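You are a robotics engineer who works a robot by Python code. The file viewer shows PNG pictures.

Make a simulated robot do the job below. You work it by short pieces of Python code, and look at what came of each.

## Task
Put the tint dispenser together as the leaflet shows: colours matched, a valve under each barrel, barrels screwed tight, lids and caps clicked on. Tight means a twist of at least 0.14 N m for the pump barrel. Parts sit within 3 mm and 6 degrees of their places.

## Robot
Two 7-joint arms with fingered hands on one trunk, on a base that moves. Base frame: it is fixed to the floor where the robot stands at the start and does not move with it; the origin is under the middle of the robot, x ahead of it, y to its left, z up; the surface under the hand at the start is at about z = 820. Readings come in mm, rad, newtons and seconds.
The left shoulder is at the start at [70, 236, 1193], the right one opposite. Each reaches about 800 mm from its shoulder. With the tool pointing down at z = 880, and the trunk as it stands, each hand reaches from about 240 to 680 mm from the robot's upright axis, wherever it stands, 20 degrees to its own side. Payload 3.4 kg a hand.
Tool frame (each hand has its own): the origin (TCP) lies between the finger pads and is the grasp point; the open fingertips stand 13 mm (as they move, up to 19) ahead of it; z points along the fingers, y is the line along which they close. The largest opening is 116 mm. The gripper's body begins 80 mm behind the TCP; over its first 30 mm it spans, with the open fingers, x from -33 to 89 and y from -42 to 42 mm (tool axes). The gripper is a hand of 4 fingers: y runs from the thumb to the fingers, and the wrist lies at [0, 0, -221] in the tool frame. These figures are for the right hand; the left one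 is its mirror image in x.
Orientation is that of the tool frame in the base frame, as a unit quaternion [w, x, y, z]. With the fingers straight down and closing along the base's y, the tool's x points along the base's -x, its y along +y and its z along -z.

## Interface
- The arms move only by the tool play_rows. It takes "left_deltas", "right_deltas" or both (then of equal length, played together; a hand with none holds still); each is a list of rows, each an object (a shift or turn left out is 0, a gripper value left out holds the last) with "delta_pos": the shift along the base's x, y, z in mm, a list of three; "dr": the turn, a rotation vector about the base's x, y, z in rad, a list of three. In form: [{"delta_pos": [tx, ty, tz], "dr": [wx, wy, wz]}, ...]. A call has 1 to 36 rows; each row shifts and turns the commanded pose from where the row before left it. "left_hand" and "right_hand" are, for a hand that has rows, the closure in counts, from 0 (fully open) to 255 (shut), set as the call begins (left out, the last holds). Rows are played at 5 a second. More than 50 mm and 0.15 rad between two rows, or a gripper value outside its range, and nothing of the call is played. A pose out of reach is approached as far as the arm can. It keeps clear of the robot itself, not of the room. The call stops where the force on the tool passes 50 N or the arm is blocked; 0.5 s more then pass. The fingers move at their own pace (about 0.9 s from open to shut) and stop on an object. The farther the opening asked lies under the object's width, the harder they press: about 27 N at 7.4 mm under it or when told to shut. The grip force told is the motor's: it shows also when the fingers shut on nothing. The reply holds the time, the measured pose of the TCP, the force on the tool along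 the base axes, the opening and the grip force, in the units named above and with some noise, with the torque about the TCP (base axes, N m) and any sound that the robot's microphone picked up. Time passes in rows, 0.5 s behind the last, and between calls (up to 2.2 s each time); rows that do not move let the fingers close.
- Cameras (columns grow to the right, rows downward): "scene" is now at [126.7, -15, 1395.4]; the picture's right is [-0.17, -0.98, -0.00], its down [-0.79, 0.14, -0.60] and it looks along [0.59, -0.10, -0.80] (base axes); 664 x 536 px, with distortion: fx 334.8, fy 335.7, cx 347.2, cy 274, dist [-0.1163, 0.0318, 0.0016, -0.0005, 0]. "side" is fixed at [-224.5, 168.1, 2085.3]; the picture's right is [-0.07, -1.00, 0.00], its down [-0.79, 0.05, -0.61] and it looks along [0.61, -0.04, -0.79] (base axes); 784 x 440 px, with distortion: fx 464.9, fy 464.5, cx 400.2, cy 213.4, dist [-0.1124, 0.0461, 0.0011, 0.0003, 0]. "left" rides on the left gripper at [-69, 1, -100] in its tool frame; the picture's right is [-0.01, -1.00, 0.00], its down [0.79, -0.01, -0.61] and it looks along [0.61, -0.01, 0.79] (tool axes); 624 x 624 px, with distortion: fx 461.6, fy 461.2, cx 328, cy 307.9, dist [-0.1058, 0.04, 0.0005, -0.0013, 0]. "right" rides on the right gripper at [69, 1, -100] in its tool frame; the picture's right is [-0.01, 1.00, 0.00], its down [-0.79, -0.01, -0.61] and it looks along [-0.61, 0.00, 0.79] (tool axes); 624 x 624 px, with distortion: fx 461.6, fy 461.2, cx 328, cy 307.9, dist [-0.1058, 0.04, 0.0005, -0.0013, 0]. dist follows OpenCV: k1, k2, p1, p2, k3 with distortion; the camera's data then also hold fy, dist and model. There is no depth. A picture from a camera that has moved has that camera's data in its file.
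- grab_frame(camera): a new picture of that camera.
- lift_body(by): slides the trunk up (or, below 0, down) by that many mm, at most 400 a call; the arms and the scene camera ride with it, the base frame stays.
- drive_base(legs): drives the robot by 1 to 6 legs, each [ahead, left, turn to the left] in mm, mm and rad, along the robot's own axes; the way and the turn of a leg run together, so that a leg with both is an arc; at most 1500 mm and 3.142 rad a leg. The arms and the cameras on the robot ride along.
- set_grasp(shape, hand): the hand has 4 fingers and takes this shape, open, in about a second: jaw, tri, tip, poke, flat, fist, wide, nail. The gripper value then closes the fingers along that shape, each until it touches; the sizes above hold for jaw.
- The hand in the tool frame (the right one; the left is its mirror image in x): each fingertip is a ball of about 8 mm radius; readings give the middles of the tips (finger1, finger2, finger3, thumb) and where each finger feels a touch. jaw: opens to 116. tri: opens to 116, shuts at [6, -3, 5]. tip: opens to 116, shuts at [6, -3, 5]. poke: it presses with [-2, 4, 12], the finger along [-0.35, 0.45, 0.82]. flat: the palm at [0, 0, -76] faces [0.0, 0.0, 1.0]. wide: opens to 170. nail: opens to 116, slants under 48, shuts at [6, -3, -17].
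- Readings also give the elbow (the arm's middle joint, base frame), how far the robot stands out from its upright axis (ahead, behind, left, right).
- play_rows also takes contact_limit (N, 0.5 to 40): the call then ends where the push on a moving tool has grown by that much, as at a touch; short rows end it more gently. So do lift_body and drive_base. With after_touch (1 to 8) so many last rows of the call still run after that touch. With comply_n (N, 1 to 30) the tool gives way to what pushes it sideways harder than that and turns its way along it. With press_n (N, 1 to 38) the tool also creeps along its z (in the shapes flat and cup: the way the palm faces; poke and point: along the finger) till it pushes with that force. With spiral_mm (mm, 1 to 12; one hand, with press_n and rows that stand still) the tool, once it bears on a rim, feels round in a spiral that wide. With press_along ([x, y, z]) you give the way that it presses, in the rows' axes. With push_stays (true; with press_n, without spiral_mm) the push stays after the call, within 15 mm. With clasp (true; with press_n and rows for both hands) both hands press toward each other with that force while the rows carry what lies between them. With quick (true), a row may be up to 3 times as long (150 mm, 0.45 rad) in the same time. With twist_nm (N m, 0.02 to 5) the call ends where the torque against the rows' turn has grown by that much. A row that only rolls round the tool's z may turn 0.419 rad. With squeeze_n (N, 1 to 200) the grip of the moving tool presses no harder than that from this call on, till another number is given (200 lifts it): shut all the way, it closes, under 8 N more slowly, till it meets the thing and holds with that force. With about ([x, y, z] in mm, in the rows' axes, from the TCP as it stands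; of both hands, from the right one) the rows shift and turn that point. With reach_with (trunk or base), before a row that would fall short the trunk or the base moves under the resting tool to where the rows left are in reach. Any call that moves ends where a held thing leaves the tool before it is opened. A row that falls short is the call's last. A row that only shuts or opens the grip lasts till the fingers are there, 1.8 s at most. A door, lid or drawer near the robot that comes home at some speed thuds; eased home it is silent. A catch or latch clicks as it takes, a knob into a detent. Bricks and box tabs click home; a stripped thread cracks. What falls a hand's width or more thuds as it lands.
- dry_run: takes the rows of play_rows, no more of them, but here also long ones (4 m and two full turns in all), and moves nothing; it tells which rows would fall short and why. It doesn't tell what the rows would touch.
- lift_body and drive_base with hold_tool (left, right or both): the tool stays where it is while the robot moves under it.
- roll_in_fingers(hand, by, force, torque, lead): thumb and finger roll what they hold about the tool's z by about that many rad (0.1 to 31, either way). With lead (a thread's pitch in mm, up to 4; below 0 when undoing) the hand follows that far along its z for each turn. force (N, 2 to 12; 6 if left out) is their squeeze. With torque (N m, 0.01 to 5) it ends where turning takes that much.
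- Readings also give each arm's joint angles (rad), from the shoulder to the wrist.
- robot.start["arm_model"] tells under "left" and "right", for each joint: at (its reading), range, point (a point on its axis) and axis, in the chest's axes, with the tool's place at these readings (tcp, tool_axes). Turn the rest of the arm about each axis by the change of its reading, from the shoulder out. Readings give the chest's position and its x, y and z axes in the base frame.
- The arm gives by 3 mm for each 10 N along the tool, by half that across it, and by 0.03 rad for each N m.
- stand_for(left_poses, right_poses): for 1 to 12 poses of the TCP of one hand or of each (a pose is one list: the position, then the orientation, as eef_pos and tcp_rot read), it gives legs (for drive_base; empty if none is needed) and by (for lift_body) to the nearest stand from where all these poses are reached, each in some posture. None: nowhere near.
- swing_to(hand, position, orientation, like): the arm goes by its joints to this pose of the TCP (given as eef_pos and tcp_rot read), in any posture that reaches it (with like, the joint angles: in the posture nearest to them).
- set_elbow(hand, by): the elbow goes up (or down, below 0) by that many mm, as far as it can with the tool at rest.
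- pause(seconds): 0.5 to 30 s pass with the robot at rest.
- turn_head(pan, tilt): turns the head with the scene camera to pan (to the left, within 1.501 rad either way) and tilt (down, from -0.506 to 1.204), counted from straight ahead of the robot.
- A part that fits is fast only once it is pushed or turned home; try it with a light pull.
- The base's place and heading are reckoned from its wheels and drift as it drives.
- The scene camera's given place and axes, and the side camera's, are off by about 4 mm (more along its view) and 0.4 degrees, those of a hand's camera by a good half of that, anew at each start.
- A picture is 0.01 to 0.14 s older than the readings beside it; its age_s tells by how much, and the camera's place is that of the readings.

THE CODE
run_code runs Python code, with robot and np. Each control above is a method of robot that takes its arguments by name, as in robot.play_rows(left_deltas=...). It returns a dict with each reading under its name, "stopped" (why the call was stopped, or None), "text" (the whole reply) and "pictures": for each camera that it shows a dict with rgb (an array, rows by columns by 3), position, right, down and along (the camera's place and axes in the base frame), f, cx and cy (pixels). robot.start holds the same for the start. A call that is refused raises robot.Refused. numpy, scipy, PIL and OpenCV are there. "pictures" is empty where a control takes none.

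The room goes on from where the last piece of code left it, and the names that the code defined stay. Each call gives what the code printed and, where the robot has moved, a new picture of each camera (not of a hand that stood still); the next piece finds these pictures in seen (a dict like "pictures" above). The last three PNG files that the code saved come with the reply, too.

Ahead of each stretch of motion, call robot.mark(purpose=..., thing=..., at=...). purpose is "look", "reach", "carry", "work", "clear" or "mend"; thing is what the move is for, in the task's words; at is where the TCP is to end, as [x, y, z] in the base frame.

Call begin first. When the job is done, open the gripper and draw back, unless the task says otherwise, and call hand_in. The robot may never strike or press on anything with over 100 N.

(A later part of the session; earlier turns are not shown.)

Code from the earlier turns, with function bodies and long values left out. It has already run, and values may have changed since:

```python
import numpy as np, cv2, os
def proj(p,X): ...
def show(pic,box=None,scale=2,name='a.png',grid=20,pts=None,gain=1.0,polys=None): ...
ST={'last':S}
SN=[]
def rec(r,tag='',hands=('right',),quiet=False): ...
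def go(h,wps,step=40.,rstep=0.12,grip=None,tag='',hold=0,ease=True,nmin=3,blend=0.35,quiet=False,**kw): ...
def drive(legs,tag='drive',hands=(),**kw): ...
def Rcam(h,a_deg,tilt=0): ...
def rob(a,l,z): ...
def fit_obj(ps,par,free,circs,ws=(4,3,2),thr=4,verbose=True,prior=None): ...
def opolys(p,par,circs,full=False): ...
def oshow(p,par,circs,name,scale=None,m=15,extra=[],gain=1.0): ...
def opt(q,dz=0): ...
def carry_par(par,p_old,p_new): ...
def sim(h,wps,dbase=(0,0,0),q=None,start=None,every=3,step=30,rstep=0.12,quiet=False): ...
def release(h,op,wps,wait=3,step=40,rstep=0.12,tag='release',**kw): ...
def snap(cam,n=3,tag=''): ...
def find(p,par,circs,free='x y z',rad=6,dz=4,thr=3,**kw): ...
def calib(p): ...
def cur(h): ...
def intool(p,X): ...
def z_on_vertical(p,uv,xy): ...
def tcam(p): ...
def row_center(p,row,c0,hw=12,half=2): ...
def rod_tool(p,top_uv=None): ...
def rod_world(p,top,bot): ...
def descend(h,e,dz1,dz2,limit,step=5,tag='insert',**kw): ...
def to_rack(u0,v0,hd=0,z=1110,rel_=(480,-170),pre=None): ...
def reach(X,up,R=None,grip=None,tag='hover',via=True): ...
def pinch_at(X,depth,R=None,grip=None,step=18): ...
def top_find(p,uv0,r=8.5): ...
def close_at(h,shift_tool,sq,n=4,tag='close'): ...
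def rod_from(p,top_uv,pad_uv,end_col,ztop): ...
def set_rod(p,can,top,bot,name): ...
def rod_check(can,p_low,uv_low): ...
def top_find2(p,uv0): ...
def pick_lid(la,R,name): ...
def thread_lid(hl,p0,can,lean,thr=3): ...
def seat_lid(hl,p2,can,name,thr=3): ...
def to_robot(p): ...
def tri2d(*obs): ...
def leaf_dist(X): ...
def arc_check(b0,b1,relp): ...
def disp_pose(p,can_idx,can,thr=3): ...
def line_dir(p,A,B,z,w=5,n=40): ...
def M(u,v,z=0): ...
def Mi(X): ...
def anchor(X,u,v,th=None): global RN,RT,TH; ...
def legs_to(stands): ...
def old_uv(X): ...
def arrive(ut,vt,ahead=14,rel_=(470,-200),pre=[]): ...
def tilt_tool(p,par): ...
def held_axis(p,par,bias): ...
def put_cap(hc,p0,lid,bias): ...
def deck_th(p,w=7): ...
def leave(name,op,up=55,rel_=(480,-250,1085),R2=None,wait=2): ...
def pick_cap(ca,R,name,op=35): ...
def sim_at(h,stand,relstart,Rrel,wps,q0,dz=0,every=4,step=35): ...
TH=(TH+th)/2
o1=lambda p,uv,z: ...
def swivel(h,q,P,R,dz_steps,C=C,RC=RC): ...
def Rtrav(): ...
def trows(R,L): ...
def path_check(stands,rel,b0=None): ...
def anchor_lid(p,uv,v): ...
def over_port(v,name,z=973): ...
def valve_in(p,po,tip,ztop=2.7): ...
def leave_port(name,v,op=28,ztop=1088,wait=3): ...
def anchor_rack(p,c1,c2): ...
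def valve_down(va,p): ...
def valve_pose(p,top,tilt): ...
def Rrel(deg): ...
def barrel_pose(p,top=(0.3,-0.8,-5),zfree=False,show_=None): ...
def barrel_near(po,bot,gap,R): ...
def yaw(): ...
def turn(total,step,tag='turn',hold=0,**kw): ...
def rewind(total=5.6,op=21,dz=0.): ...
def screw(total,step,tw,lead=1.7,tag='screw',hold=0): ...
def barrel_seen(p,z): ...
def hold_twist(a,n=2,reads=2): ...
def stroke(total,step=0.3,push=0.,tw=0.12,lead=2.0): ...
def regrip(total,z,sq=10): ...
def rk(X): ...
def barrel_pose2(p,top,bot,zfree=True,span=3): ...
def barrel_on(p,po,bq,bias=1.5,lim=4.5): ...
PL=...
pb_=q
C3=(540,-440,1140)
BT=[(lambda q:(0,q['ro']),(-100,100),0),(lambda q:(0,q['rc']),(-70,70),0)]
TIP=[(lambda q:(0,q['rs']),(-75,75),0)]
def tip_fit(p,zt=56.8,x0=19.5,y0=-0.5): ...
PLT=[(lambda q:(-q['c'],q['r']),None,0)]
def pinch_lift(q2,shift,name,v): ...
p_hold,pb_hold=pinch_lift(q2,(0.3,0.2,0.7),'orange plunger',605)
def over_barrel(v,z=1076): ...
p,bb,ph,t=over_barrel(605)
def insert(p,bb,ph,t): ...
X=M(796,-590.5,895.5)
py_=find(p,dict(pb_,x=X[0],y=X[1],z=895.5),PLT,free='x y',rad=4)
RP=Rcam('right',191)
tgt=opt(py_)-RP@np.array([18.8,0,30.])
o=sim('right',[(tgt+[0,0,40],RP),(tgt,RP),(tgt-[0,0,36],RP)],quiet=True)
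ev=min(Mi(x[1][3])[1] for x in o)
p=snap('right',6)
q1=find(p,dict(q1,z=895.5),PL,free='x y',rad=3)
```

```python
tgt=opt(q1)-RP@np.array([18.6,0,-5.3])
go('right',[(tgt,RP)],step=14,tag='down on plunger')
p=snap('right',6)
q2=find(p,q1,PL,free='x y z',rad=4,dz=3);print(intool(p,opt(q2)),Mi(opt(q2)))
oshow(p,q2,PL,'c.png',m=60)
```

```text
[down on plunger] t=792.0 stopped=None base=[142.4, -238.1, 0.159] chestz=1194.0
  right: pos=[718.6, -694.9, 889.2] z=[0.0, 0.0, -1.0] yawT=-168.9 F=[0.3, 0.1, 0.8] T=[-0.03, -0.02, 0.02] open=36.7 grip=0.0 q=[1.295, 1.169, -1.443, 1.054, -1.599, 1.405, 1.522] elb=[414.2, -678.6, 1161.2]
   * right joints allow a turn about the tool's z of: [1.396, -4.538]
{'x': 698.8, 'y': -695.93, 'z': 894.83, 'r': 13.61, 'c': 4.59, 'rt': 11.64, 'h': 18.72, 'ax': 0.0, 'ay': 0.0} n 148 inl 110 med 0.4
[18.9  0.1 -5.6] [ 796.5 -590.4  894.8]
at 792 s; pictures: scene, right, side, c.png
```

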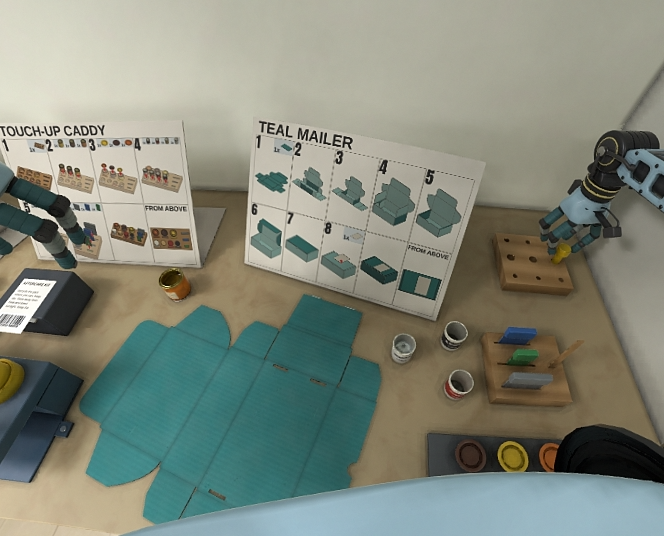

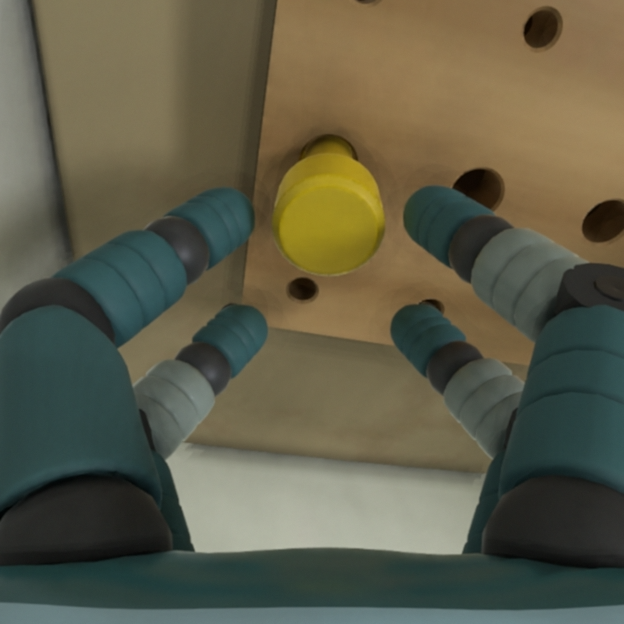

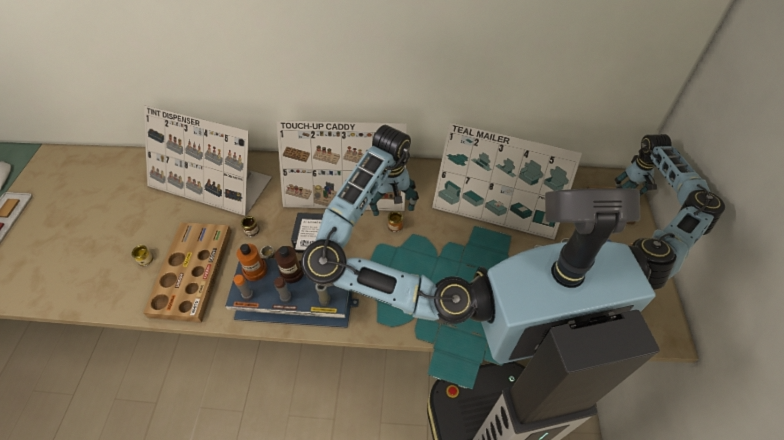

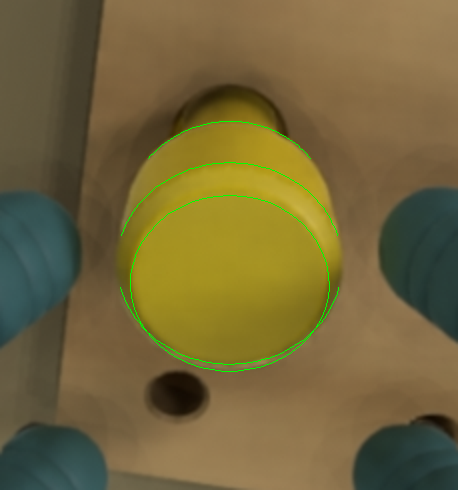

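```python
p_hold,pb_hold=pinch_lift(q2,(0,0,0),'yellow plunger',385)
t=tip_fit(p_hold,zt=intool(p_hold,opt(pb_hold))[2]+63.3)
oshow(p_hold,pb_hold,PL,'c.png',m=60,extra=opolys(p_hold,t,TIP))
```

```text
[close] t=794.1 stopped=None base=[142.4, -238.1, 0.159] chestz=1194.0
  right: pos=[718.8, -694.4, 889.0] z=[0.0, 0.0, -1.0] yawT=-168.9 F=[-0.2, -0.4, 0.7] T=[-0.03, 0.02, -0.01] open=14.9 grip=6.9 q=[1.295, 1.169, -1.443, 1.056, -1.6, 1.403, 1.524] elb=[414.2, -678.6, 1161.2]
   * left_mean force: [0.18, 0.12, -0.17]
   * right_mean force: [0.07, 0.01, -0.06]
   * right_touch: [[19.4, 14.3, 3.7], -, -, [18.6, -12.3, 5.1]]
   * right joints allow a turn about the tool's z of: [1.396, -4.538]
{'x': 698.68, 'y': -694.61, 'z': 895.75, 'r': 13.61, 'c': 4.59, 'rt': 11.64, 'h': 18.72, 'ax': 0.0, 'ay': 0.0} n 154 inl 108 med 0.39
[19.1  1.  -6.7] [[19.4, 14.3, 3.7], None, None, [18.6, -12.3, 5.1]]
[3, 5, 7, 10, 16, 12, 23, 33, 35, 35, 35, 35, 23, 12]
[lift] t=795.9 stopped=stopped in row 7 (right hand): the held thing left the tool; the commanded pose is now the measured one base=[142.4, -238.1, 0.159] chestz=1194.0
  right: pos=[718.2, -694.4, 927.4] z=[0.0, 0.0, -1.0] yawT=-168.9 F=[0.6, 0.1, -0.1] T=[0.01, 0.03, 0.0] open=0.3 grip=0.0 q=[1.358, 1.194, -1.41, 1.089, -1.62, 1.499, 1.532] elb=[413.7, -680.3, 1171.6]
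   * right joints allow a turn about the tool's z of: [1.396, -4.538]
   * stopped in row 7 (right hand): the held thing left the tool; the commanded pose is now the measured one
{'x': 699.72, 'y': -696.27, 'z': 936.74, 'r': 13.61, 'c': 4.59, 'rt': 11.64, 'h': 18.72, 'ax': 0.07, 'ay': -0.06} n 47 inl 27 med 0.56
[18.6  0.3 -8.8]
{'x': 698.27, 'y': -696.16, 'z': 873.44, 'rs': 7.5} n 30 inl 19 med 0.4
tip [20.   0.4 54.5] [ 796.  -590.7  873.4]
at 796 s; pictures: scene, right, side, c.png
```

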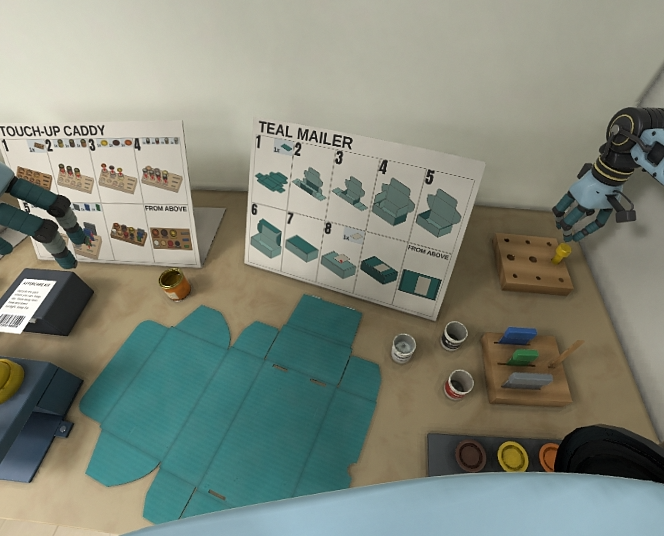

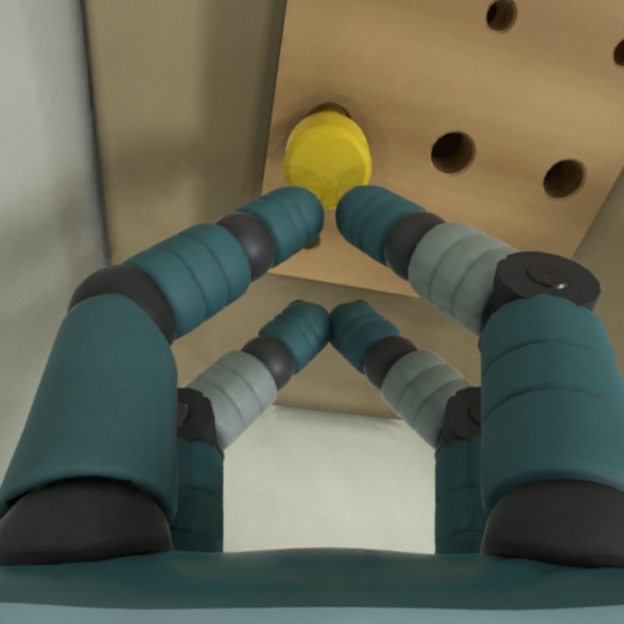

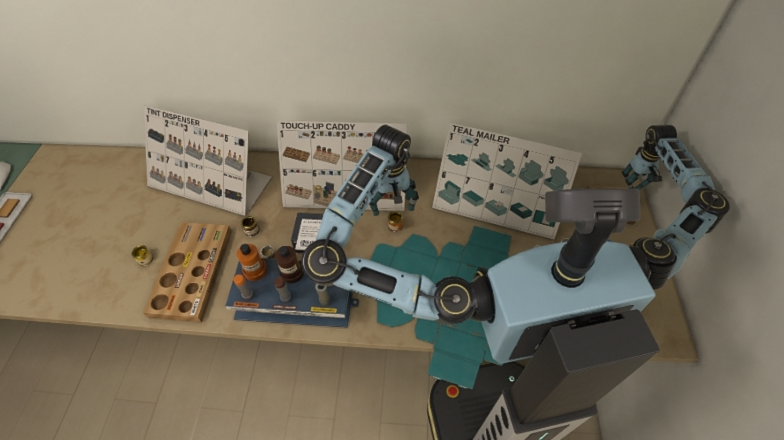

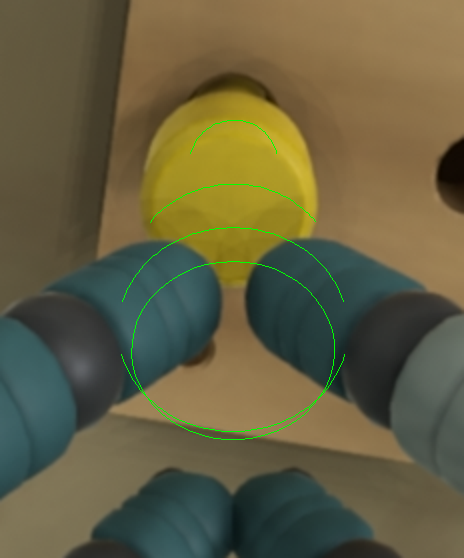

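```python
p=snap('right',6)
PLN=[(PL[0][0],(95,130),0),(PL[0][0],(230,265),0),(PL[1][0],(-90,90),0),(PL[2][0],(-120,120),0),PL[3]]
q5=find(p,q2,PLN,free='x y',rad=4);print(intool(p,opt(q5)),Mi(opt(q5)))
oshow(p,q5,PL,'a.png',m=30)
show(p,(270,90,390,220),6,'b.png',grid=10)
print(ST['last']['text'])
```

```text
{'x': 696.4, 'y': -697.46, 'z': 894.83, 'r': 13.61, 'c': 4.59, 'rt': 11.64, 'h': 18.72, 'ax': 0.0, 'ay': 0.0} n 136 inl 72 med 0.67
[22.  -0.7 33.1] [ 794.2 -592.2  894.8]
t: 795.9
left_eef_pos: [498.0, 120.4, 1127.4]
left_tcp_rot: [-0.001, 0.997, 0.073, 0.001]
left_wrist_force: [0.0, 0.7, -0.3]
left_wrist_torque: [-0.03, -0.01, 0.01]
left_opening: 74.0
left_finger_force: 0.0
left_shape: jaw
left_fingertips: [[-19.0, 45.5, 4.1], [19.6, 45.9, 5.5], [19.2, -46.1, 4.8], [-19.3, -46.5, 4.0]]
left_joint angles: [1.955, 1.211, -1.513, 1.95, -1.283, 1.899, 2.347]
left_elbow: [245.7, 269.9, 1244.4]
right_eef_pos: [718.2, -694.4, 927.4]
right_tcp_rot: [0.0, -0.045, 0.999, 0.0]
right_wrist_force: [0.6, 0.1, -0.1]
right_wrist_torque: [0.01, 0.03, 0.0]
right_opening: 0.3
right_finger_force: 0.0
right_shape: jaw
right_fingertips: [[19.5, 11.1, 5.5], [-19.2, 7.2, 5.9], [-18.0, -6.8, 6.0], [17.9, -9.9, 5.5]]
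right_joint angles: [1.358, 1.194, -1.41, 1.089, -1.62, 1.499, 1.532]
right_elbow: [413.7, -680.3, 1171.6]
right joints allow a turn about the tool's z of: [1.396, -4.538]
trunk travel left (down, up): [-702.0, 238.0]
robot x, y, heading: [142.4, -238.1, 0.159]
stands out: [535.0, 263.0, 547.0, 591.0]
chest position: [144.5, -238.8, 1194.0]
chest axes: [[0.9873, 0.1587, -0.0027], [-0.1587, 0.9873, 0.0007], [0.0027, -0.0002, 1.0]]
head pan, tilt: [-0.175, 0.929]
stopped in row 7 (right hand): the held thing left the tool; the commanded pose is now the measured one
at 796 s; pictures: a.png, b.png
```

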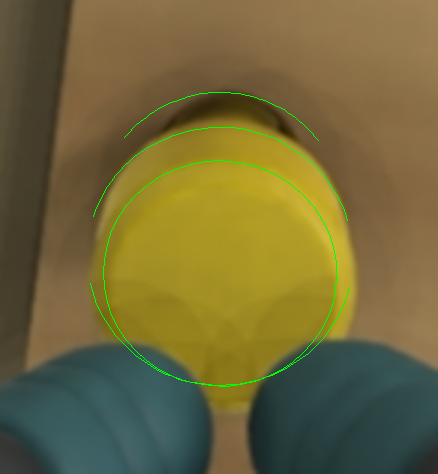

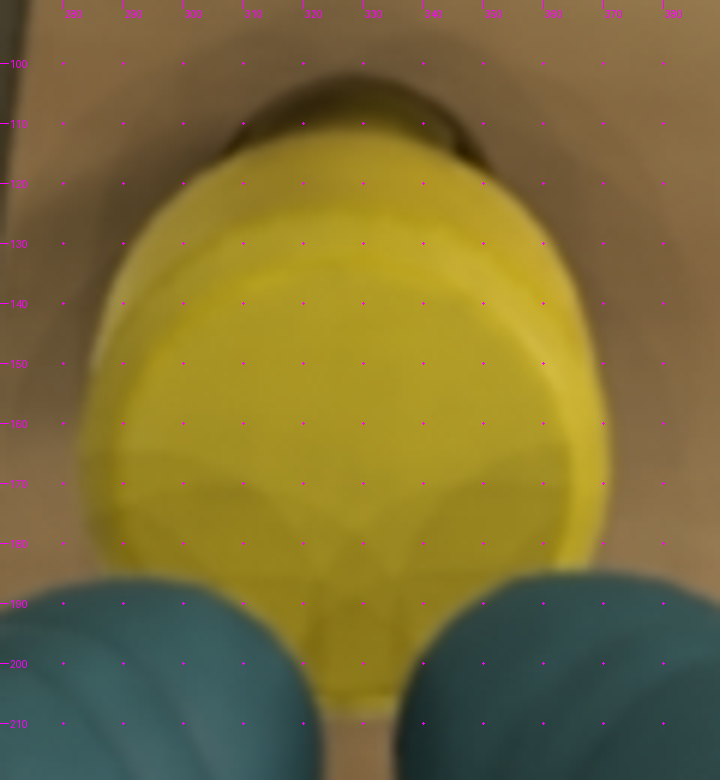

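```python
P,R=p['tool'];X=P+R@[19.8,-0.5,32.5]
q5=fit_obj(p,dict(q2,x=X[0],y=X[1],z=895.),'x y',[(PL[0][0],(95,115),0),(PL[0][0],(245,265),0),(PL[0][0],(174,186),0),PL[1],PL[3]],ws=(2.5,2,1.5),thr=2);print('head',intool(p,opt(q5)),Mi(opt(q5)))
HO=[(lambda q:(0,q['r']),None,0)];hs=[]
for uv in ((453,152),(564,178)):
    X=o1(p,uv,848.7);h=find(p,dict(x=X[0],y=X[1],z=848.7,r=8.2),HO,free='x y r',rad=2);hs.append(opt(h));print(Mi(opt(h)))
X=2*hs[0]-hs[1];print('extrap',Mi(X))
h3=fit_obj(p,dict(h,x=X[0],y=X[1]),'x y',[(HO[0][0],(-55,55),0)],ws=(3,2,1.5),thr=2);print('hole',Mi(opt(h3)),intool(p,opt(h3)))
oshow(p,q5,PL,'a.png',m=30,extra=opolys(p,h3,HO))
```

```text
{'x': 699.07, 'y': -696.91, 'z': 895.0, 'r': 13.61, 'c': 4.59, 'rt': 11.64, 'h': 18.72, 'ax': 0.0, 'ay': 0.0} n 217 inl 183 med 0.29
head [19.3 -0.3 33. ] [ 796.8 -591.4  895. ]
{'x': 703.86, 'y': -646.79, 'z': 848.7, 'r': 8.37} n 38 inl 38 med 0.05
[ 796.5 -541.   848.7]
{'x': 709.55, 'y': -597.16, 'z': 848.7, 'r': 8.37} n 46 inl 44 med 0.08
[ 797.  -491.1  848.7]
extrap [ 795.9 -591.   848.7]
{'x': 697.26, 'y': -696.4, 'z': 848.7, 'r': 8.37} n 48 inl 43 med 0.21
hole [ 795.  -591.   848.7] [21.   0.3 79.3]
at 796 s; pictures: a.png
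```

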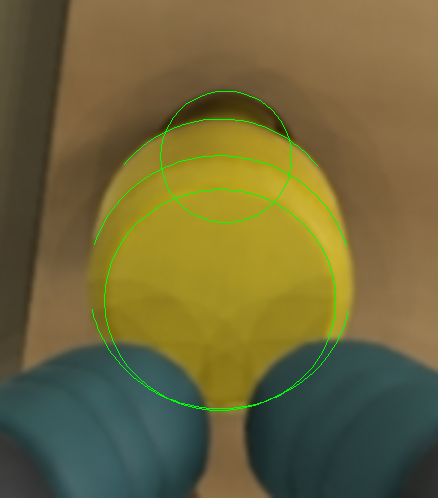

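```python
last=None
for s_ in SN[-45:]:
    r_=s_['read']
    if s_['cam']=='right' and r_['t']>725 and r_['t']!=last and r_['right_opening']<20:
        last=r_['t'];f=np.array(r_['right_fingertips']);print(s_['id'],r_['t'],r_['right_opening'],r_['right_finger_force'],f[[0,3]].tolist(),'near sep',round(f[0,1]-f[3,1],1),'far',round(f[1,1]-f[2,1],1),r_.get('right_touch'))
ids=[s_['id'] for s_ in SN[-45:] if s_['cam']=='right' and s_['read']['t'] in (729.5,761.8,794.1)]
print(ids)
im=np.hstack([SN[i]['rgb'][120:360,210:450] for i in ids]);show(im,None,2,'a.png',grid=0)
```

```text
215 729.5 16.0 7.3 [[19.5, 17.9, 5.7], [18.6, -19.3, 4.3]] near sep 37.2 far 12.3 [[19.1, 13.5, 4.8], None, None, [18.0, -13.1, 4.0]]
216 731.7 15.1 6.8 [[19.5, 17.9, 5.7], [18.6, -19.3, 4.3]] near sep 37.2 far 12.3 [[18.4, 13.9, 5.2], None, None, [18.2, -13.3, 3.4]]
219 733.6 15.1 7.0 [[19.5, 17.9, 5.7], [18.6, -19.3, 4.3]] near sep 37.2 far 12.3 [[19.1, 13.9, 5.3], None, None, [18.2, -12.3, 4.3]]
220 740.0 15.1 7.2 [[19.5, 17.9, 5.7], [18.6, -19.3, 4.3]] near sep 37.2 far 12.3 [[18.2, 13.7, 3.7], None, None, [18.2, -13.0, 4.1]]
221 742.0 15.1 6.9 [[19.1, 19.3, 4.4], [18.6, -19.3, 4.3]] near sep 38.6 far 12.3 [[18.8, 12.8, 4.4], None, None, [18.0, -13.5, 4.6]]
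222 746.4 15.2 6.9 [[19.1, 19.3, 4.4], [18.1, -19.9, 4.2]] near sep 39.2 far 12.3 [[18.6, 13.2, 3.5], None, None, [18.3, -14.1, 4.4]]
228 761.8 16.0 6.6 [[18.8, 21.1, 3.5], [18.8, -16.8, 3.8]] near sep 37.9 far 13.1 [[19.0, 14.9, 3.8], None, None, [17.4, -10.9, 3.5]]
229 765.0 15.9 7.4 [[18.8, 21.1, 3.5], [18.8, -16.8, 3.8]] near sep 37.9 far 13.1 [[19.3, 14.4, 4.2], None, None, [17.8, -11.9, 4.4]]
230 771.3 15.4 7.3 [[18.8, 21.1, 3.5], [18.8, -16.8, 3.8]] near sep 37.9 far 13.1 [[19.2, 14.9, 3.8], None, None, [17.8, -11.6, 3.3]]
231 773.5 15.4 7.4 [[18.8, 21.1, 3.5], [18.8, -16.8, 3.8]] near sep 37.9 far 13.1 [[18.8, 15.2, 3.6], None, None, [17.6, -12.1, 4.5]]
232 778.0 16.9 6.4 [[18.8, 21.1, 3.5], [18.8, -16.8, 3.8]] near sep 37.9 far 13.1 [[19.5, 15.9, 4.5], None, None, [17.8, -11.1, 3.6]]
237 794.1 14.9 6.9 [[19.0, 19.5, 3.8], [17.9, -17.6, 4.3]] near sep 37.1 far 11.6 [[19.4, 14.3, 3.7], None, None, [18.6, -12.3, 5.1]]
238 795.9 0.3 0.0 [[19.5, 11.1, 5.5], [17.9, -9.9, 5.5]] near sep 21.0 far 14.0 None
[215, 228, 237]
at 796 s; pictures: a.png
```

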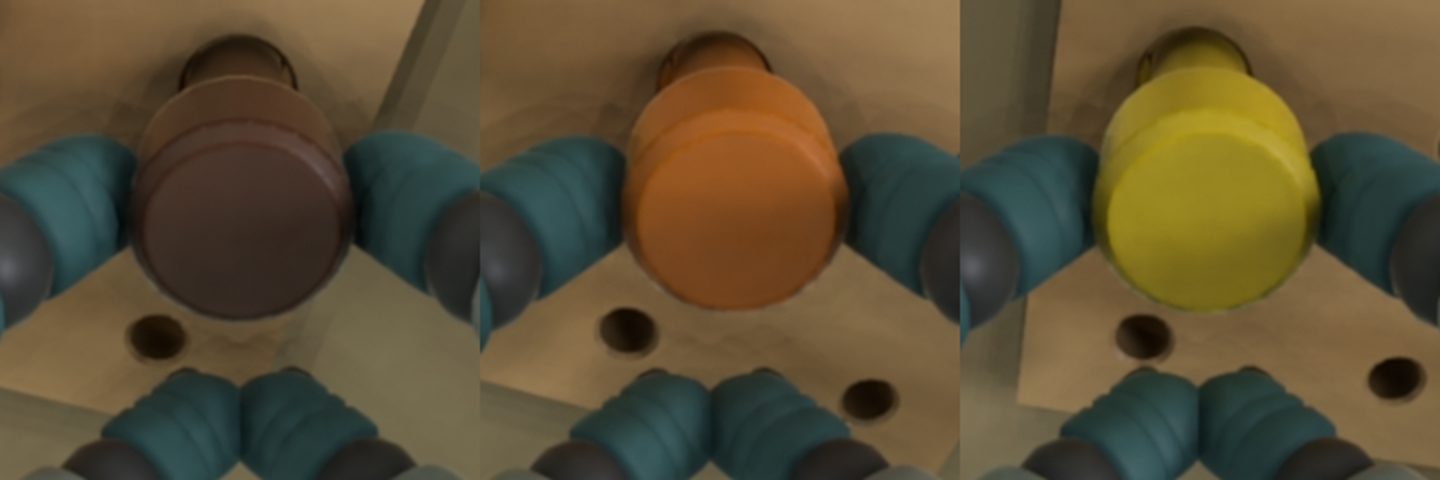

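```python
tgt=opt(q5)-RP@np.array([18.2,0,-6.2])
robot.mark(purpose='mend',thing='yellow plunger',at=[float(x) for x in tgt])
release('right',37,[(tgt,RP)],wait=2,step=12,tag='down again')
p=snap('right',6)
q2=find(p,q5,PL,free='x y z',rad=3,dz=2);print(intool(p,opt(q2)),Mi(opt(q2)))
h4=fit_obj(p,h3,'x y',[(HO[0][0],(-60,60),0)],ws=(3,2,1.5),thr=2);print('hole',Mi(opt(h4)),intool(p,opt(h4)))
oshow(p,q2,PL,'c.png',m=60,extra=opolys(p,h4,HO))
```

```text
[down again] t=798.7 stopped=None base=[142.4, -238.1, 0.159] chestz=1194.0
  right: pos=[716.2, -692.8, 888.2] z=[0.0, 0.0, -1.0] yawT=-168.9 F=[-0.8, 0.2, 0.0] T=[0.03, 0.01, 0.03] open=34.9 grip=0.0 q=[1.278, 1.173, -1.426, 1.063, -1.607, 1.405, 1.525] elb=[414.0, -676.8, 1161.8]
   * right joints allow a turn about the tool's z of: [1.396, -4.538]
{'x': 698.43, 'y': -696.01, 'z': 895.37, 'r': 13.61, 'c': 4.59, 'rt': 11.64, 'h': 18.72, 'ax': 0.0, 'ay': 0.0} n 137 inl 103 med 0.3
[17.6 -1.  -7.1] [ 796.1 -590.5  895.4]
{'x': 696.58, 'y': -695.33, 'z': 848.7, 'r': 8.37} n 46 inl 40 med 0.25
hole [ 794.2 -590.   848.7] [19.4 -0.2 39.6]
at 799 s; pictures: scene, right, side, c.png
```

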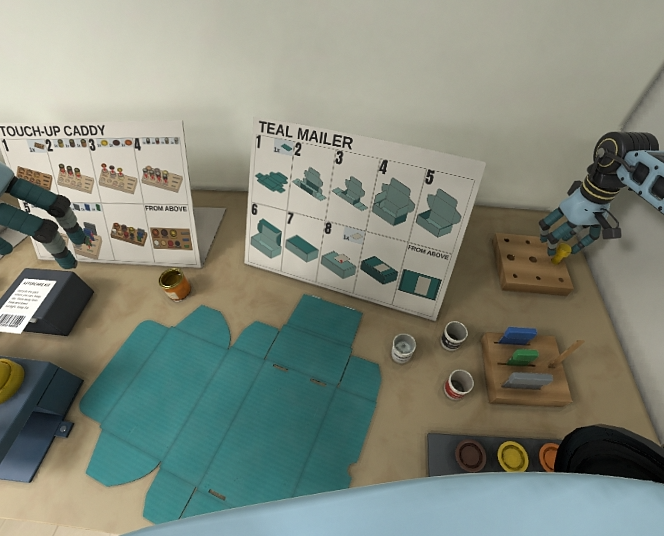

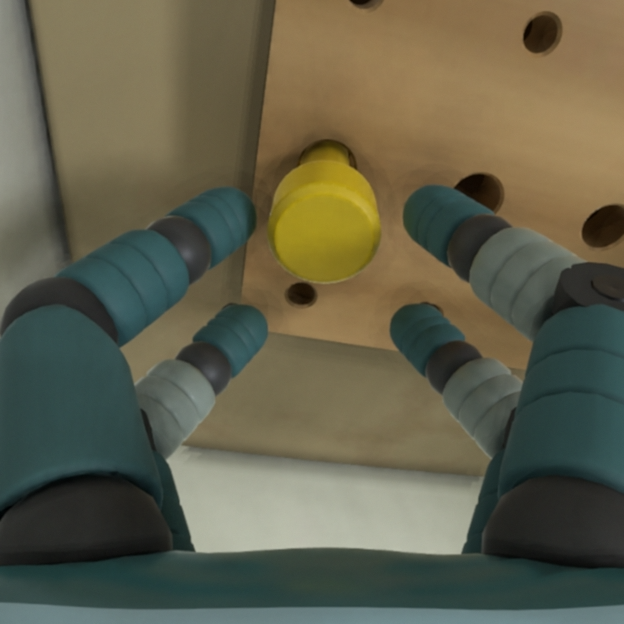

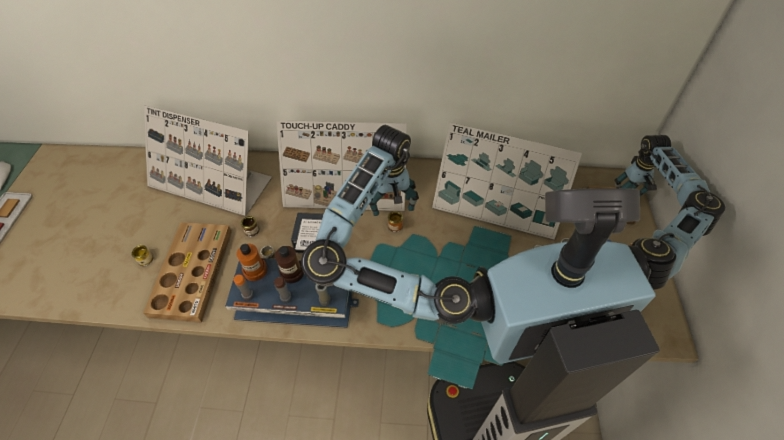

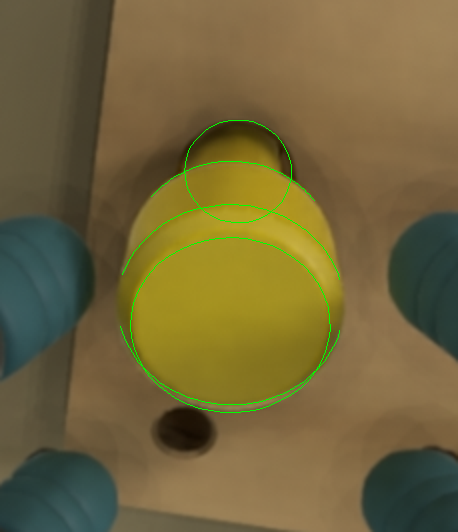

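```python
r=close_at('right',(-0.5,-0.5,0),10,n=5)
p=snap('right',4)
q3=find(p,q2,PL,free='x y z',rad=3,dz=2);it=intool(p,opt(q3));print(it,r['right_fingertips'])
h4=fit_obj(p,h4,'x y',[(HO[0][0],(-60,60),0)],ws=(3,2,1.5),thr=2);print('hole',intool(p,opt(h4)))
oshow(p,q3,PL,'b.png',m=60,extra=opolys(p,h4,HO))
if abs(it[0]-18.4)<1.2:
    p_hold=p
    r=rec(robot.play_rows(right_deltas=[{'delta_pos':[0,0,d]} for d in (2,2,3,4,5,5)],contact_limit=3),'lift',('right',))
    p=snap('right',4);q4=find(p,carry_par(q3,p_hold,p),PL,free='x y z',rad=3,dz=3);print(intool(p,opt(q4)),Mi(opt(q4)))
    oshow(p,q4,PL,'c.png',m=60)
```

```text
[close] t=800.8 stopped=None base=[142.4, -238.1, 0.159] chestz=1194.0
  right: pos=[716.6, -693.7, 887.4] z=[0.0, 0.0, -1.0] yawT=-168.9 F=[0.1, -0.9, -0.5] T=[0.02, 0.0, -0.01] open=16.1 grip=10.5 q=[1.278, 1.171, -1.424, 1.058, -1.607, 1.405, 1.522] elb=[414.0, -676.8, 1161.8]
   * left_mean force: [-0.01, -0.08, 0.18]
   * right_mean force: [0.19, 0.04, -0.2]
   * right_touch: [[19.2, 12.4, 3.4], -, -, [17.4, -14.4, 4.1]]
   * right joints allow a turn about the tool's z of: [1.396, -4.538]
{'x': 699.38, 'y': -696.06, 'z': 896.91, 'r': 13.61, 'c': 4.59, 'rt': 11.64, 'h': 18.72, 'ax': 0.0, 'ay': 0.0} n 146 inl 104 med 0.33
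[17.8 -0.3 -8.6] [[18.9, 17.7, 3.9], [-19.0, 5.3, 3.4], [-19.7, -5.8, 3.3], [18.4, -19.5, 4.8]]
{'x': 697.31, 'y': -695.34, 'z': 848.7, 'r': 8.37} n 48 inl 39 med 0.26
hole [19.8  0.6 39.6]
[lift] t=802.6 stopped=None base=[142.4, -238.1, 0.159] chestz=1194.0
  right: pos=[716.8, -694.4, 909.0] z=[0.0, 0.0, -1.0] yawT=-168.9 F=[0.1, -0.9, 0.1] T=[0.02, 0.01, 0.03] open=16.0 grip=10.0 q=[1.314, 1.189, -1.41, 1.084, -1.616, 1.456, 1.531] elb=[410.9, -681.1, 1165.6]
   * right_touch: [[19.1, 13.3, 3.7], -, -, [18.1, -14.5, 4.6]]
   * right joints allow a turn about the tool's z of: [1.396, -4.538]
{'x': 698.96, 'y': -695.88, 'z': 918.2, 'r': 13.61, 'c': 4.59, 'rt': 11.64, 'h': 18.72, 'ax': 0.07, 'ay': 0.01} n 138 inl 104 med 0.3
[18.  -0.4 -9.2] [ 796.6 -590.4  918.2]
at 803 s; pictures: scene, right, side, b.png, c.png
```

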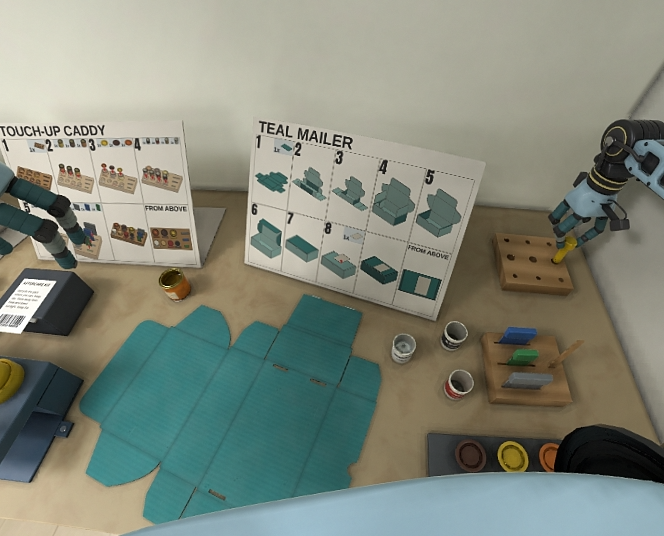

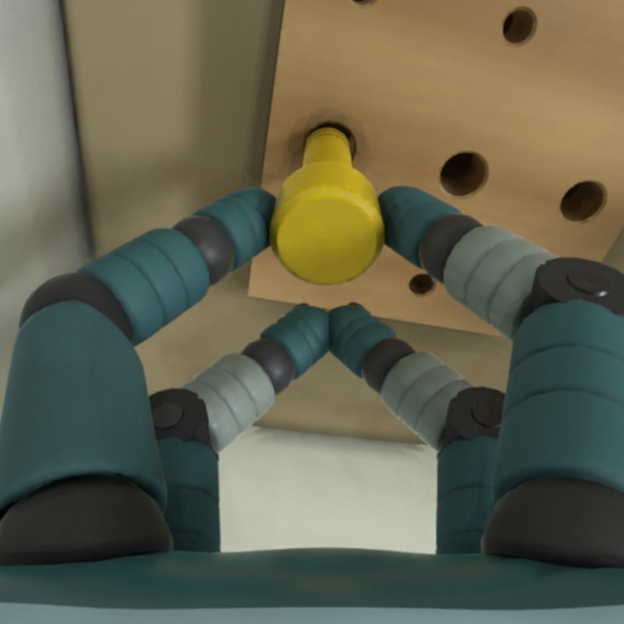

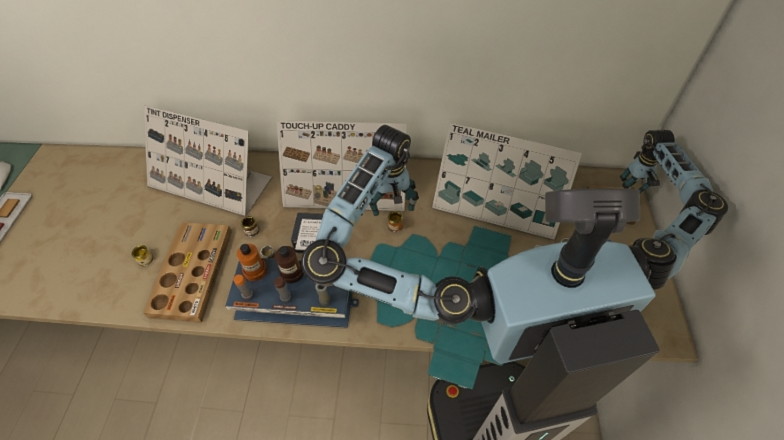

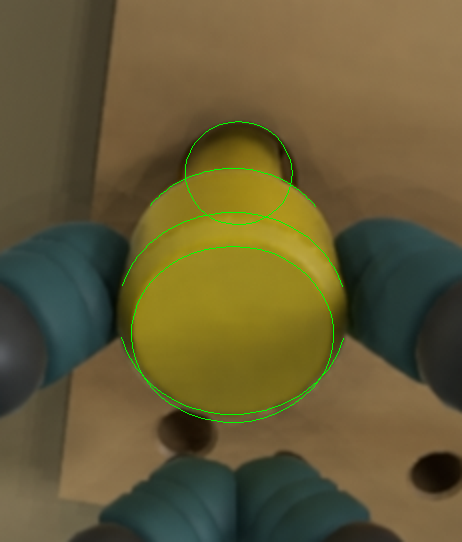

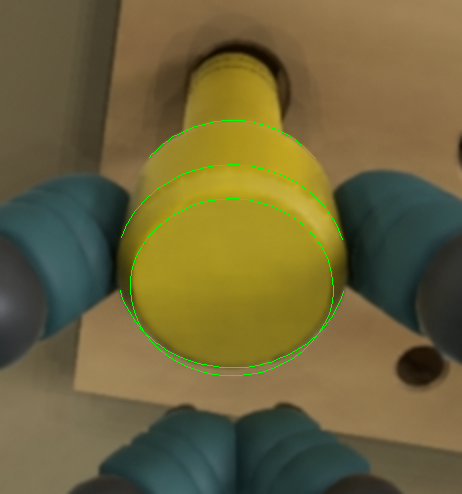

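```python
robot.mark(purpose='carry',thing='yellow plunger',at=[float(x) for x in M(347,385,1006)])
p_hold=p;P,R=cur('right')
go('right',[(P+[0,0,60],R),(rob(*C3),Rtrav())],step=36,tag='raise')
p=snap('right',6);q4b=find(p,carry_par(q4,p_hold,p),PL,free='x y z',rad=3,dz=2);it=intool(p,opt(q4b));print(it)
p_hold,pb_hold=p,q4b
t=tip_fit(p_hold,zt=it[2]+63.3)
if ST['last']['right_opening']>10 and abs(it[0]-18)<1.5:
    drive(legs_to([(90,-110,0.06),(-100,385+385,0)]),hands=('right',))
    p=snap('right',6);show(p,(0,0,624,300),2,'a.png',grid=40,pts=[proj(p,M(411,v,1008.7)) for v in (605,495,385)])
    print(Mi(cur('right')[0]))
```

```text
[raise] t=805.0 stopped=None base=[142.4, -238.1, 0.159] chestz=1195.6
  right: pos=[744.8, -587.5, 1139.9] z=[0.006, 0.0, -1.0] yawT=-165.4 F=[0.7, 0.3, 0.1] T=[0.0, -0.02, -0.01] open=16.0 grip=9.5 q=[1.759, 0.899, -1.274, 0.99, -1.724, 1.997, 1.651] elb=[465.3, -624.2, 1240.8]
   * right_touch: [[18.1, 13.7, 4.4], -, -, [19.1, -13.9, 3.8]]
   * right joints allow a turn about the tool's z of: [1.222, -4.538]
{'x': 727.61, 'y': -590.88, 'z': 1149.56, 'r': 13.61, 'c': 4.59, 'rt': 11.64, 'h': 18.72, 'ax': -0.65, 'ay': 0.07} n 136 inl 109 med 0.3
[17.9 -0.4 -9.2]
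{'x': 726.24, 'y': -591.17, 'z': 1086.25, 'rs': 7.5} n 48 inl 48 med 0.09
tip [19.7 -0.4 54.1] [ 813.  -483.4 1086.3]
[drive] t=811.0 stopped=None base=[-47.1, 761.3, -0.117] chestz=1196.2
  right: pos=[442.6, 259.0, 1139.2] z=[0.006, 0.002, -1.0] yawT=178.9 F=[-0.6, -0.1, -0.4] T=[0.0, -0.02, -0.03] open=16.0 grip=9.9 q=[1.759, 0.899, -1.274, 0.99, -1.724, 1.997, 1.651] elb=[161.8, 300.0, 1238.8]
   * right_touch: [[19.0, 12.5, 3.8], -, -, [18.4, -14.1, 4.2]]
[ 443.2  333.5 1139.6]
at 811 s; pictures: scene, right, left, side, a.png
```

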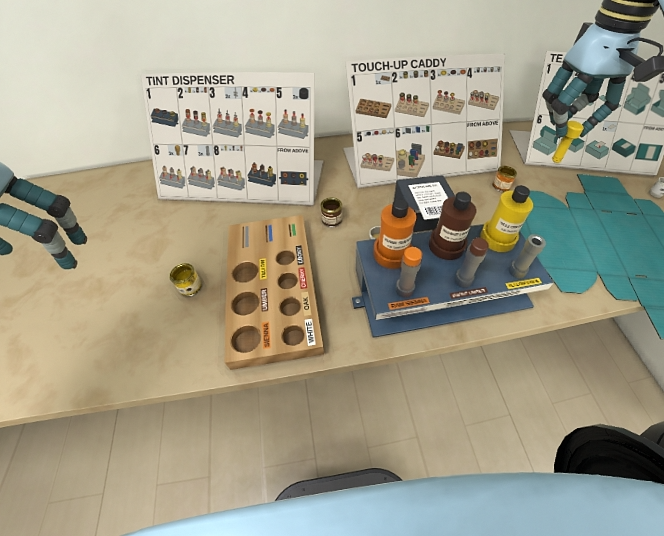

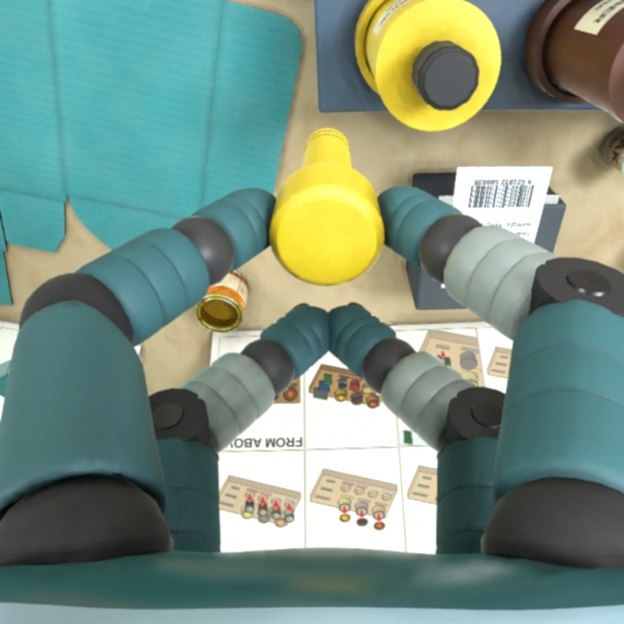

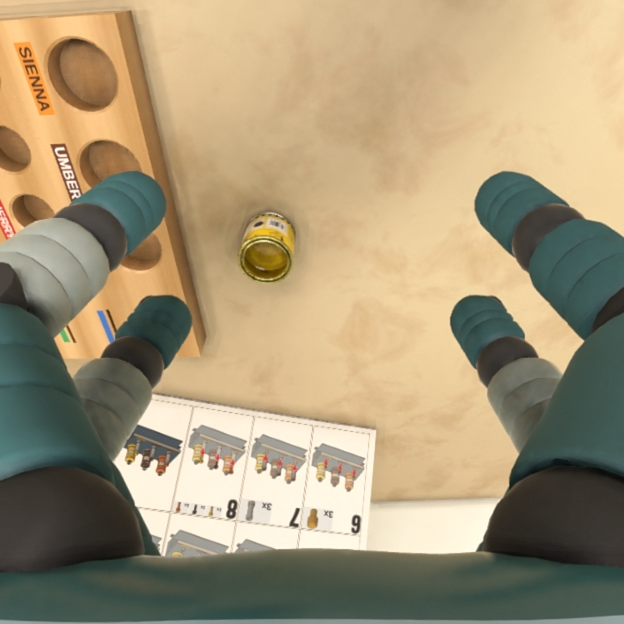

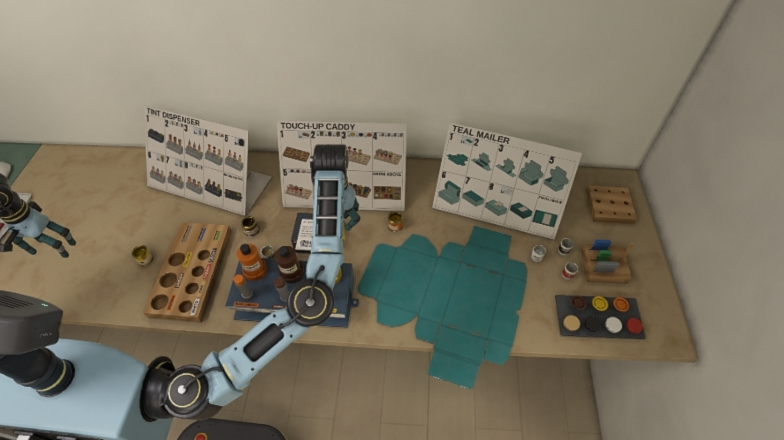

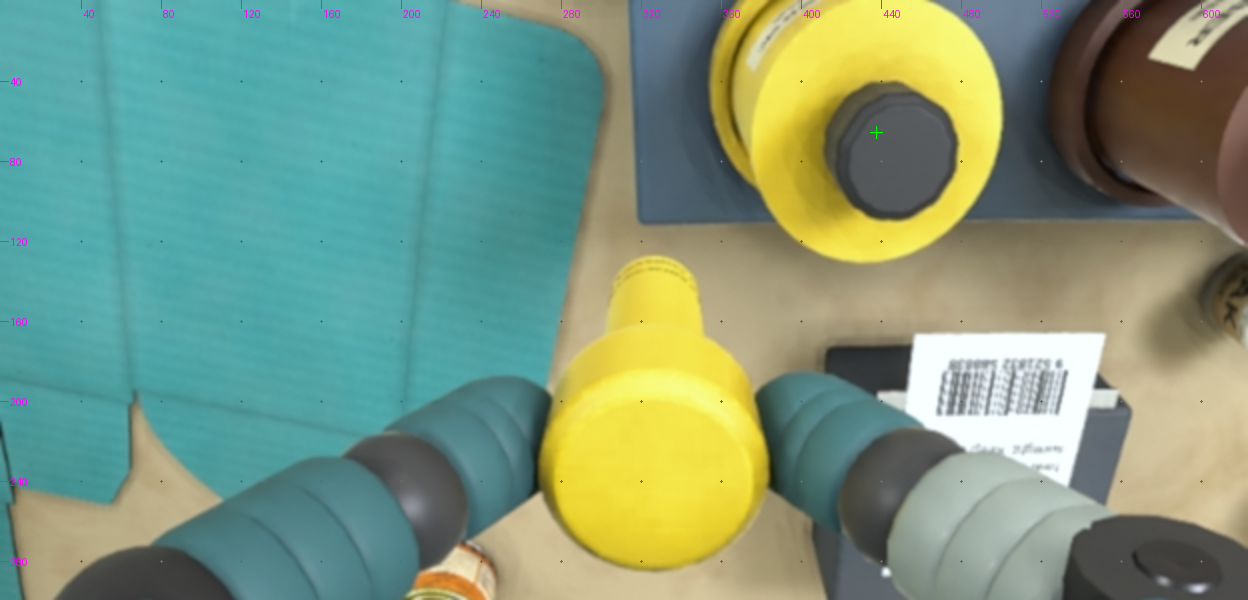

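```python
lb=anchor_lid(p,(438,62),385)
assert abs(TH+0.11)<0.03
p,bb,ph,t=over_barrel(385,z=1074)
```

```text
{'x': 416.73, 'y': 313.99, 'z': 1008.7, 'r': 29.3} n 48 inl 48 med 0.13
anchor shift [1.  0.1 0. ] TH -0.103
deck edge u 454.7 dth deg 0.4 n 36 span 185
anchor shift [ 2.7 -2.9  0. ] TH -0.0961
[over barrel] t=812.9 stopped=None base=[-47.1, 761.3, -0.117] chestz=1194.9
  right: pos=[352.7, 322.4, 1075.2] z=[0.004, -0.004, -1.0] yawT=180.0 F=[0.2, -0.5, -0.3] T=[0.01, 0.0, -0.02] open=16.0 grip=9.7 q=[1.684, 1.307, -1.391, 1.752, -1.492, 1.847, 2.009] elb=[69.2, 253.5, 1212.1]
   * right_touch: [[19.1, 13.6, 4.0], -, -, [18.8, -14.1, 3.5]]
   * right joints allow a turn about the tool's z of: [0.873, -4.887]
{'x': 333.78, 'y': 322.6, 'z': 997.5, 'ro': 14.85, 'rc': 9.93} n 96 inl 93 med 0.24
barrel [327.6 385.6 997.5] [19.5 -0.8 77.9]
{'x': 335.16, 'y': 323.15, 'z': 1085.06, 'r': 13.61, 'c': 4.59, 'rt': 11.64, 'h': 18.72, 'ax': -0.32, 'ay': 0.54} n 144 inl 104 med 0.38
head [17.9 -0.4 -9.7]
{'x': 333.75, 'y': 322.98, 'z': 1021.29, 'rs': 7.5} n 48 inl 48 med 0.19
tip [19.5 -0.5 54.1] [ 327.5  386.  1021.3]
at 813 s; pictures: scene, right, side, a.png
```

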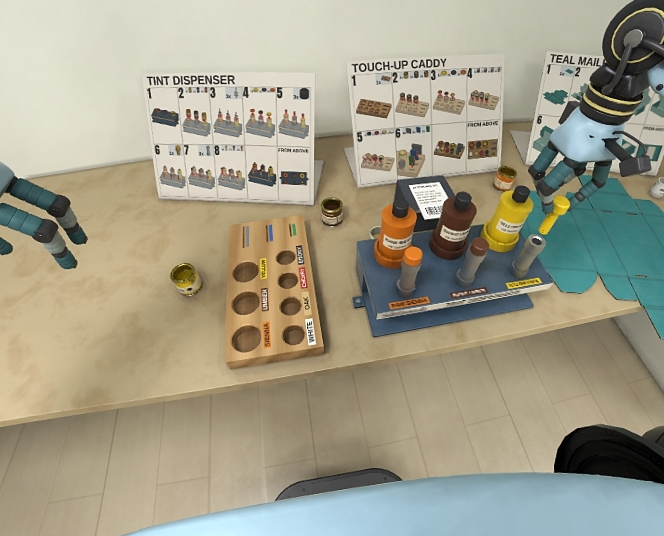

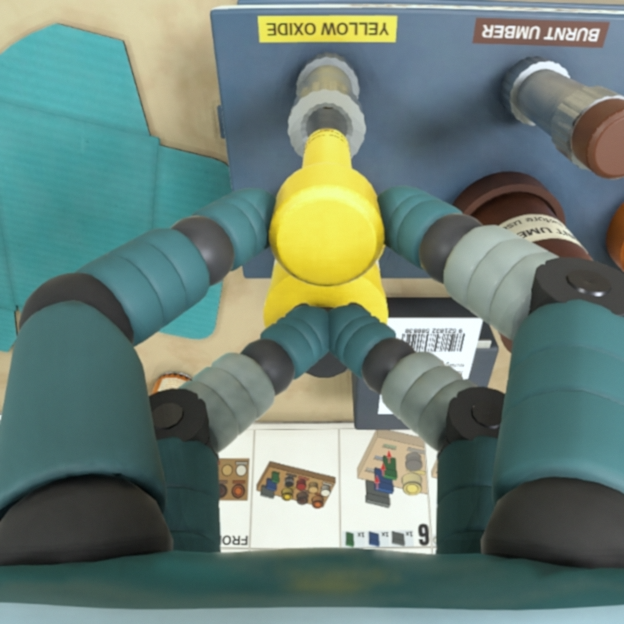

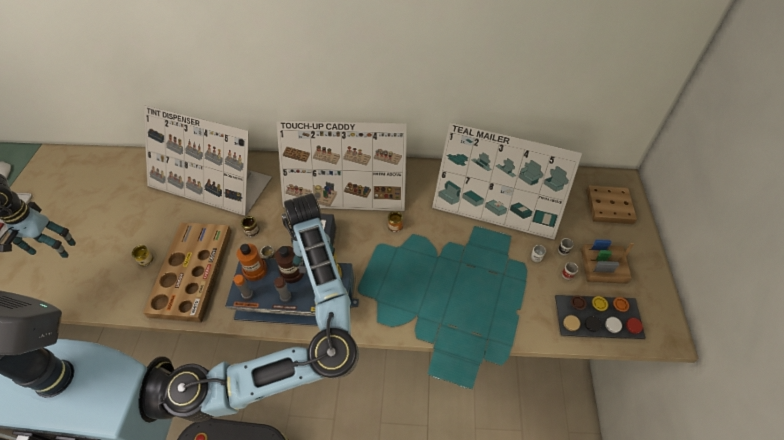

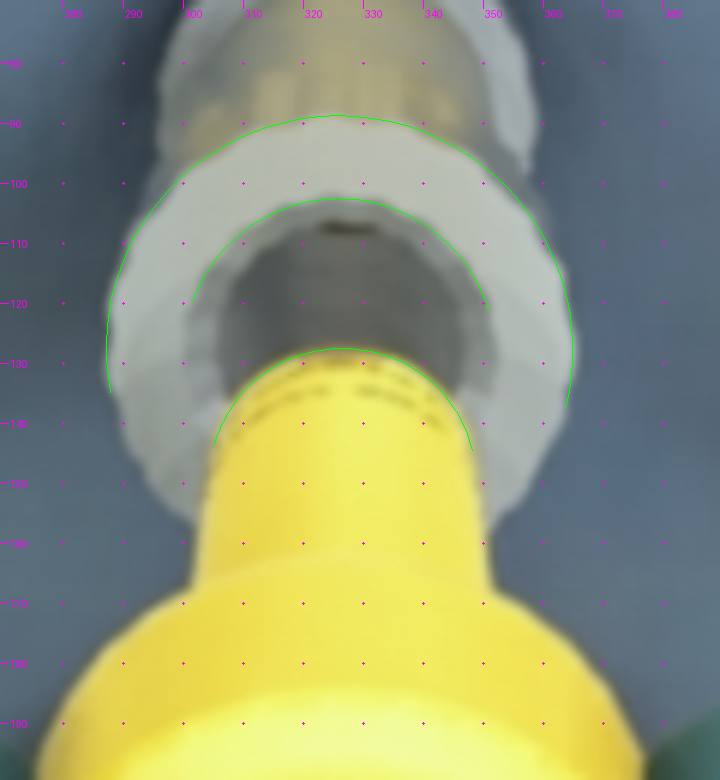

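```python
p,ph2=insert(p,bb,ph,t)
```

```text
[insert] t=817.2 stopped=stopped in row 19 (right hand): the force on the tool changed by as much as was asked; the commanded pose now lies on the row's line, as far along as the tool got base=[-47.1, 761.3, -0.117] chestz=1194.8
  right: pos=[352.6, 321.9, 1004.9] z=[0.002, -0.002, -1.0] yawT=180.0 F=[-0.1, 0.9, 1.2] T=[0.02, 0.02, -0.01] open=16.0 grip=9.7 q=[1.545, 1.353, -1.445, 1.808, -1.557, 1.665, 2.005] elb=[56.4, 249.4, 1196.4]
   * right_touch: [[17.9, 13.6, 5.6], -, -, [17.1, -13.7, 3.5]]
   * right joints allow a turn about the tool's z of: [0.873, -4.887]
   * stopped in row 19 (right hand): the force on the tool changed by as much as was asked; the commanded pose now lies on the row's line, as far along as the tool got
{'x': 335.55, 'y': 322.93, 'z': 1010.78, 'r': 13.61, 'c': 4.59, 'rt': 11.64, 'h': 18.72, 'ax': -0.13, 'ay': 0.46} n 139 inl 100 med 0.32
head [16.7 -0.3 -6.8] [ 329.3  386.1 1010.8]
at 817 s; pictures: scene, right, side, a.png, b.png
```

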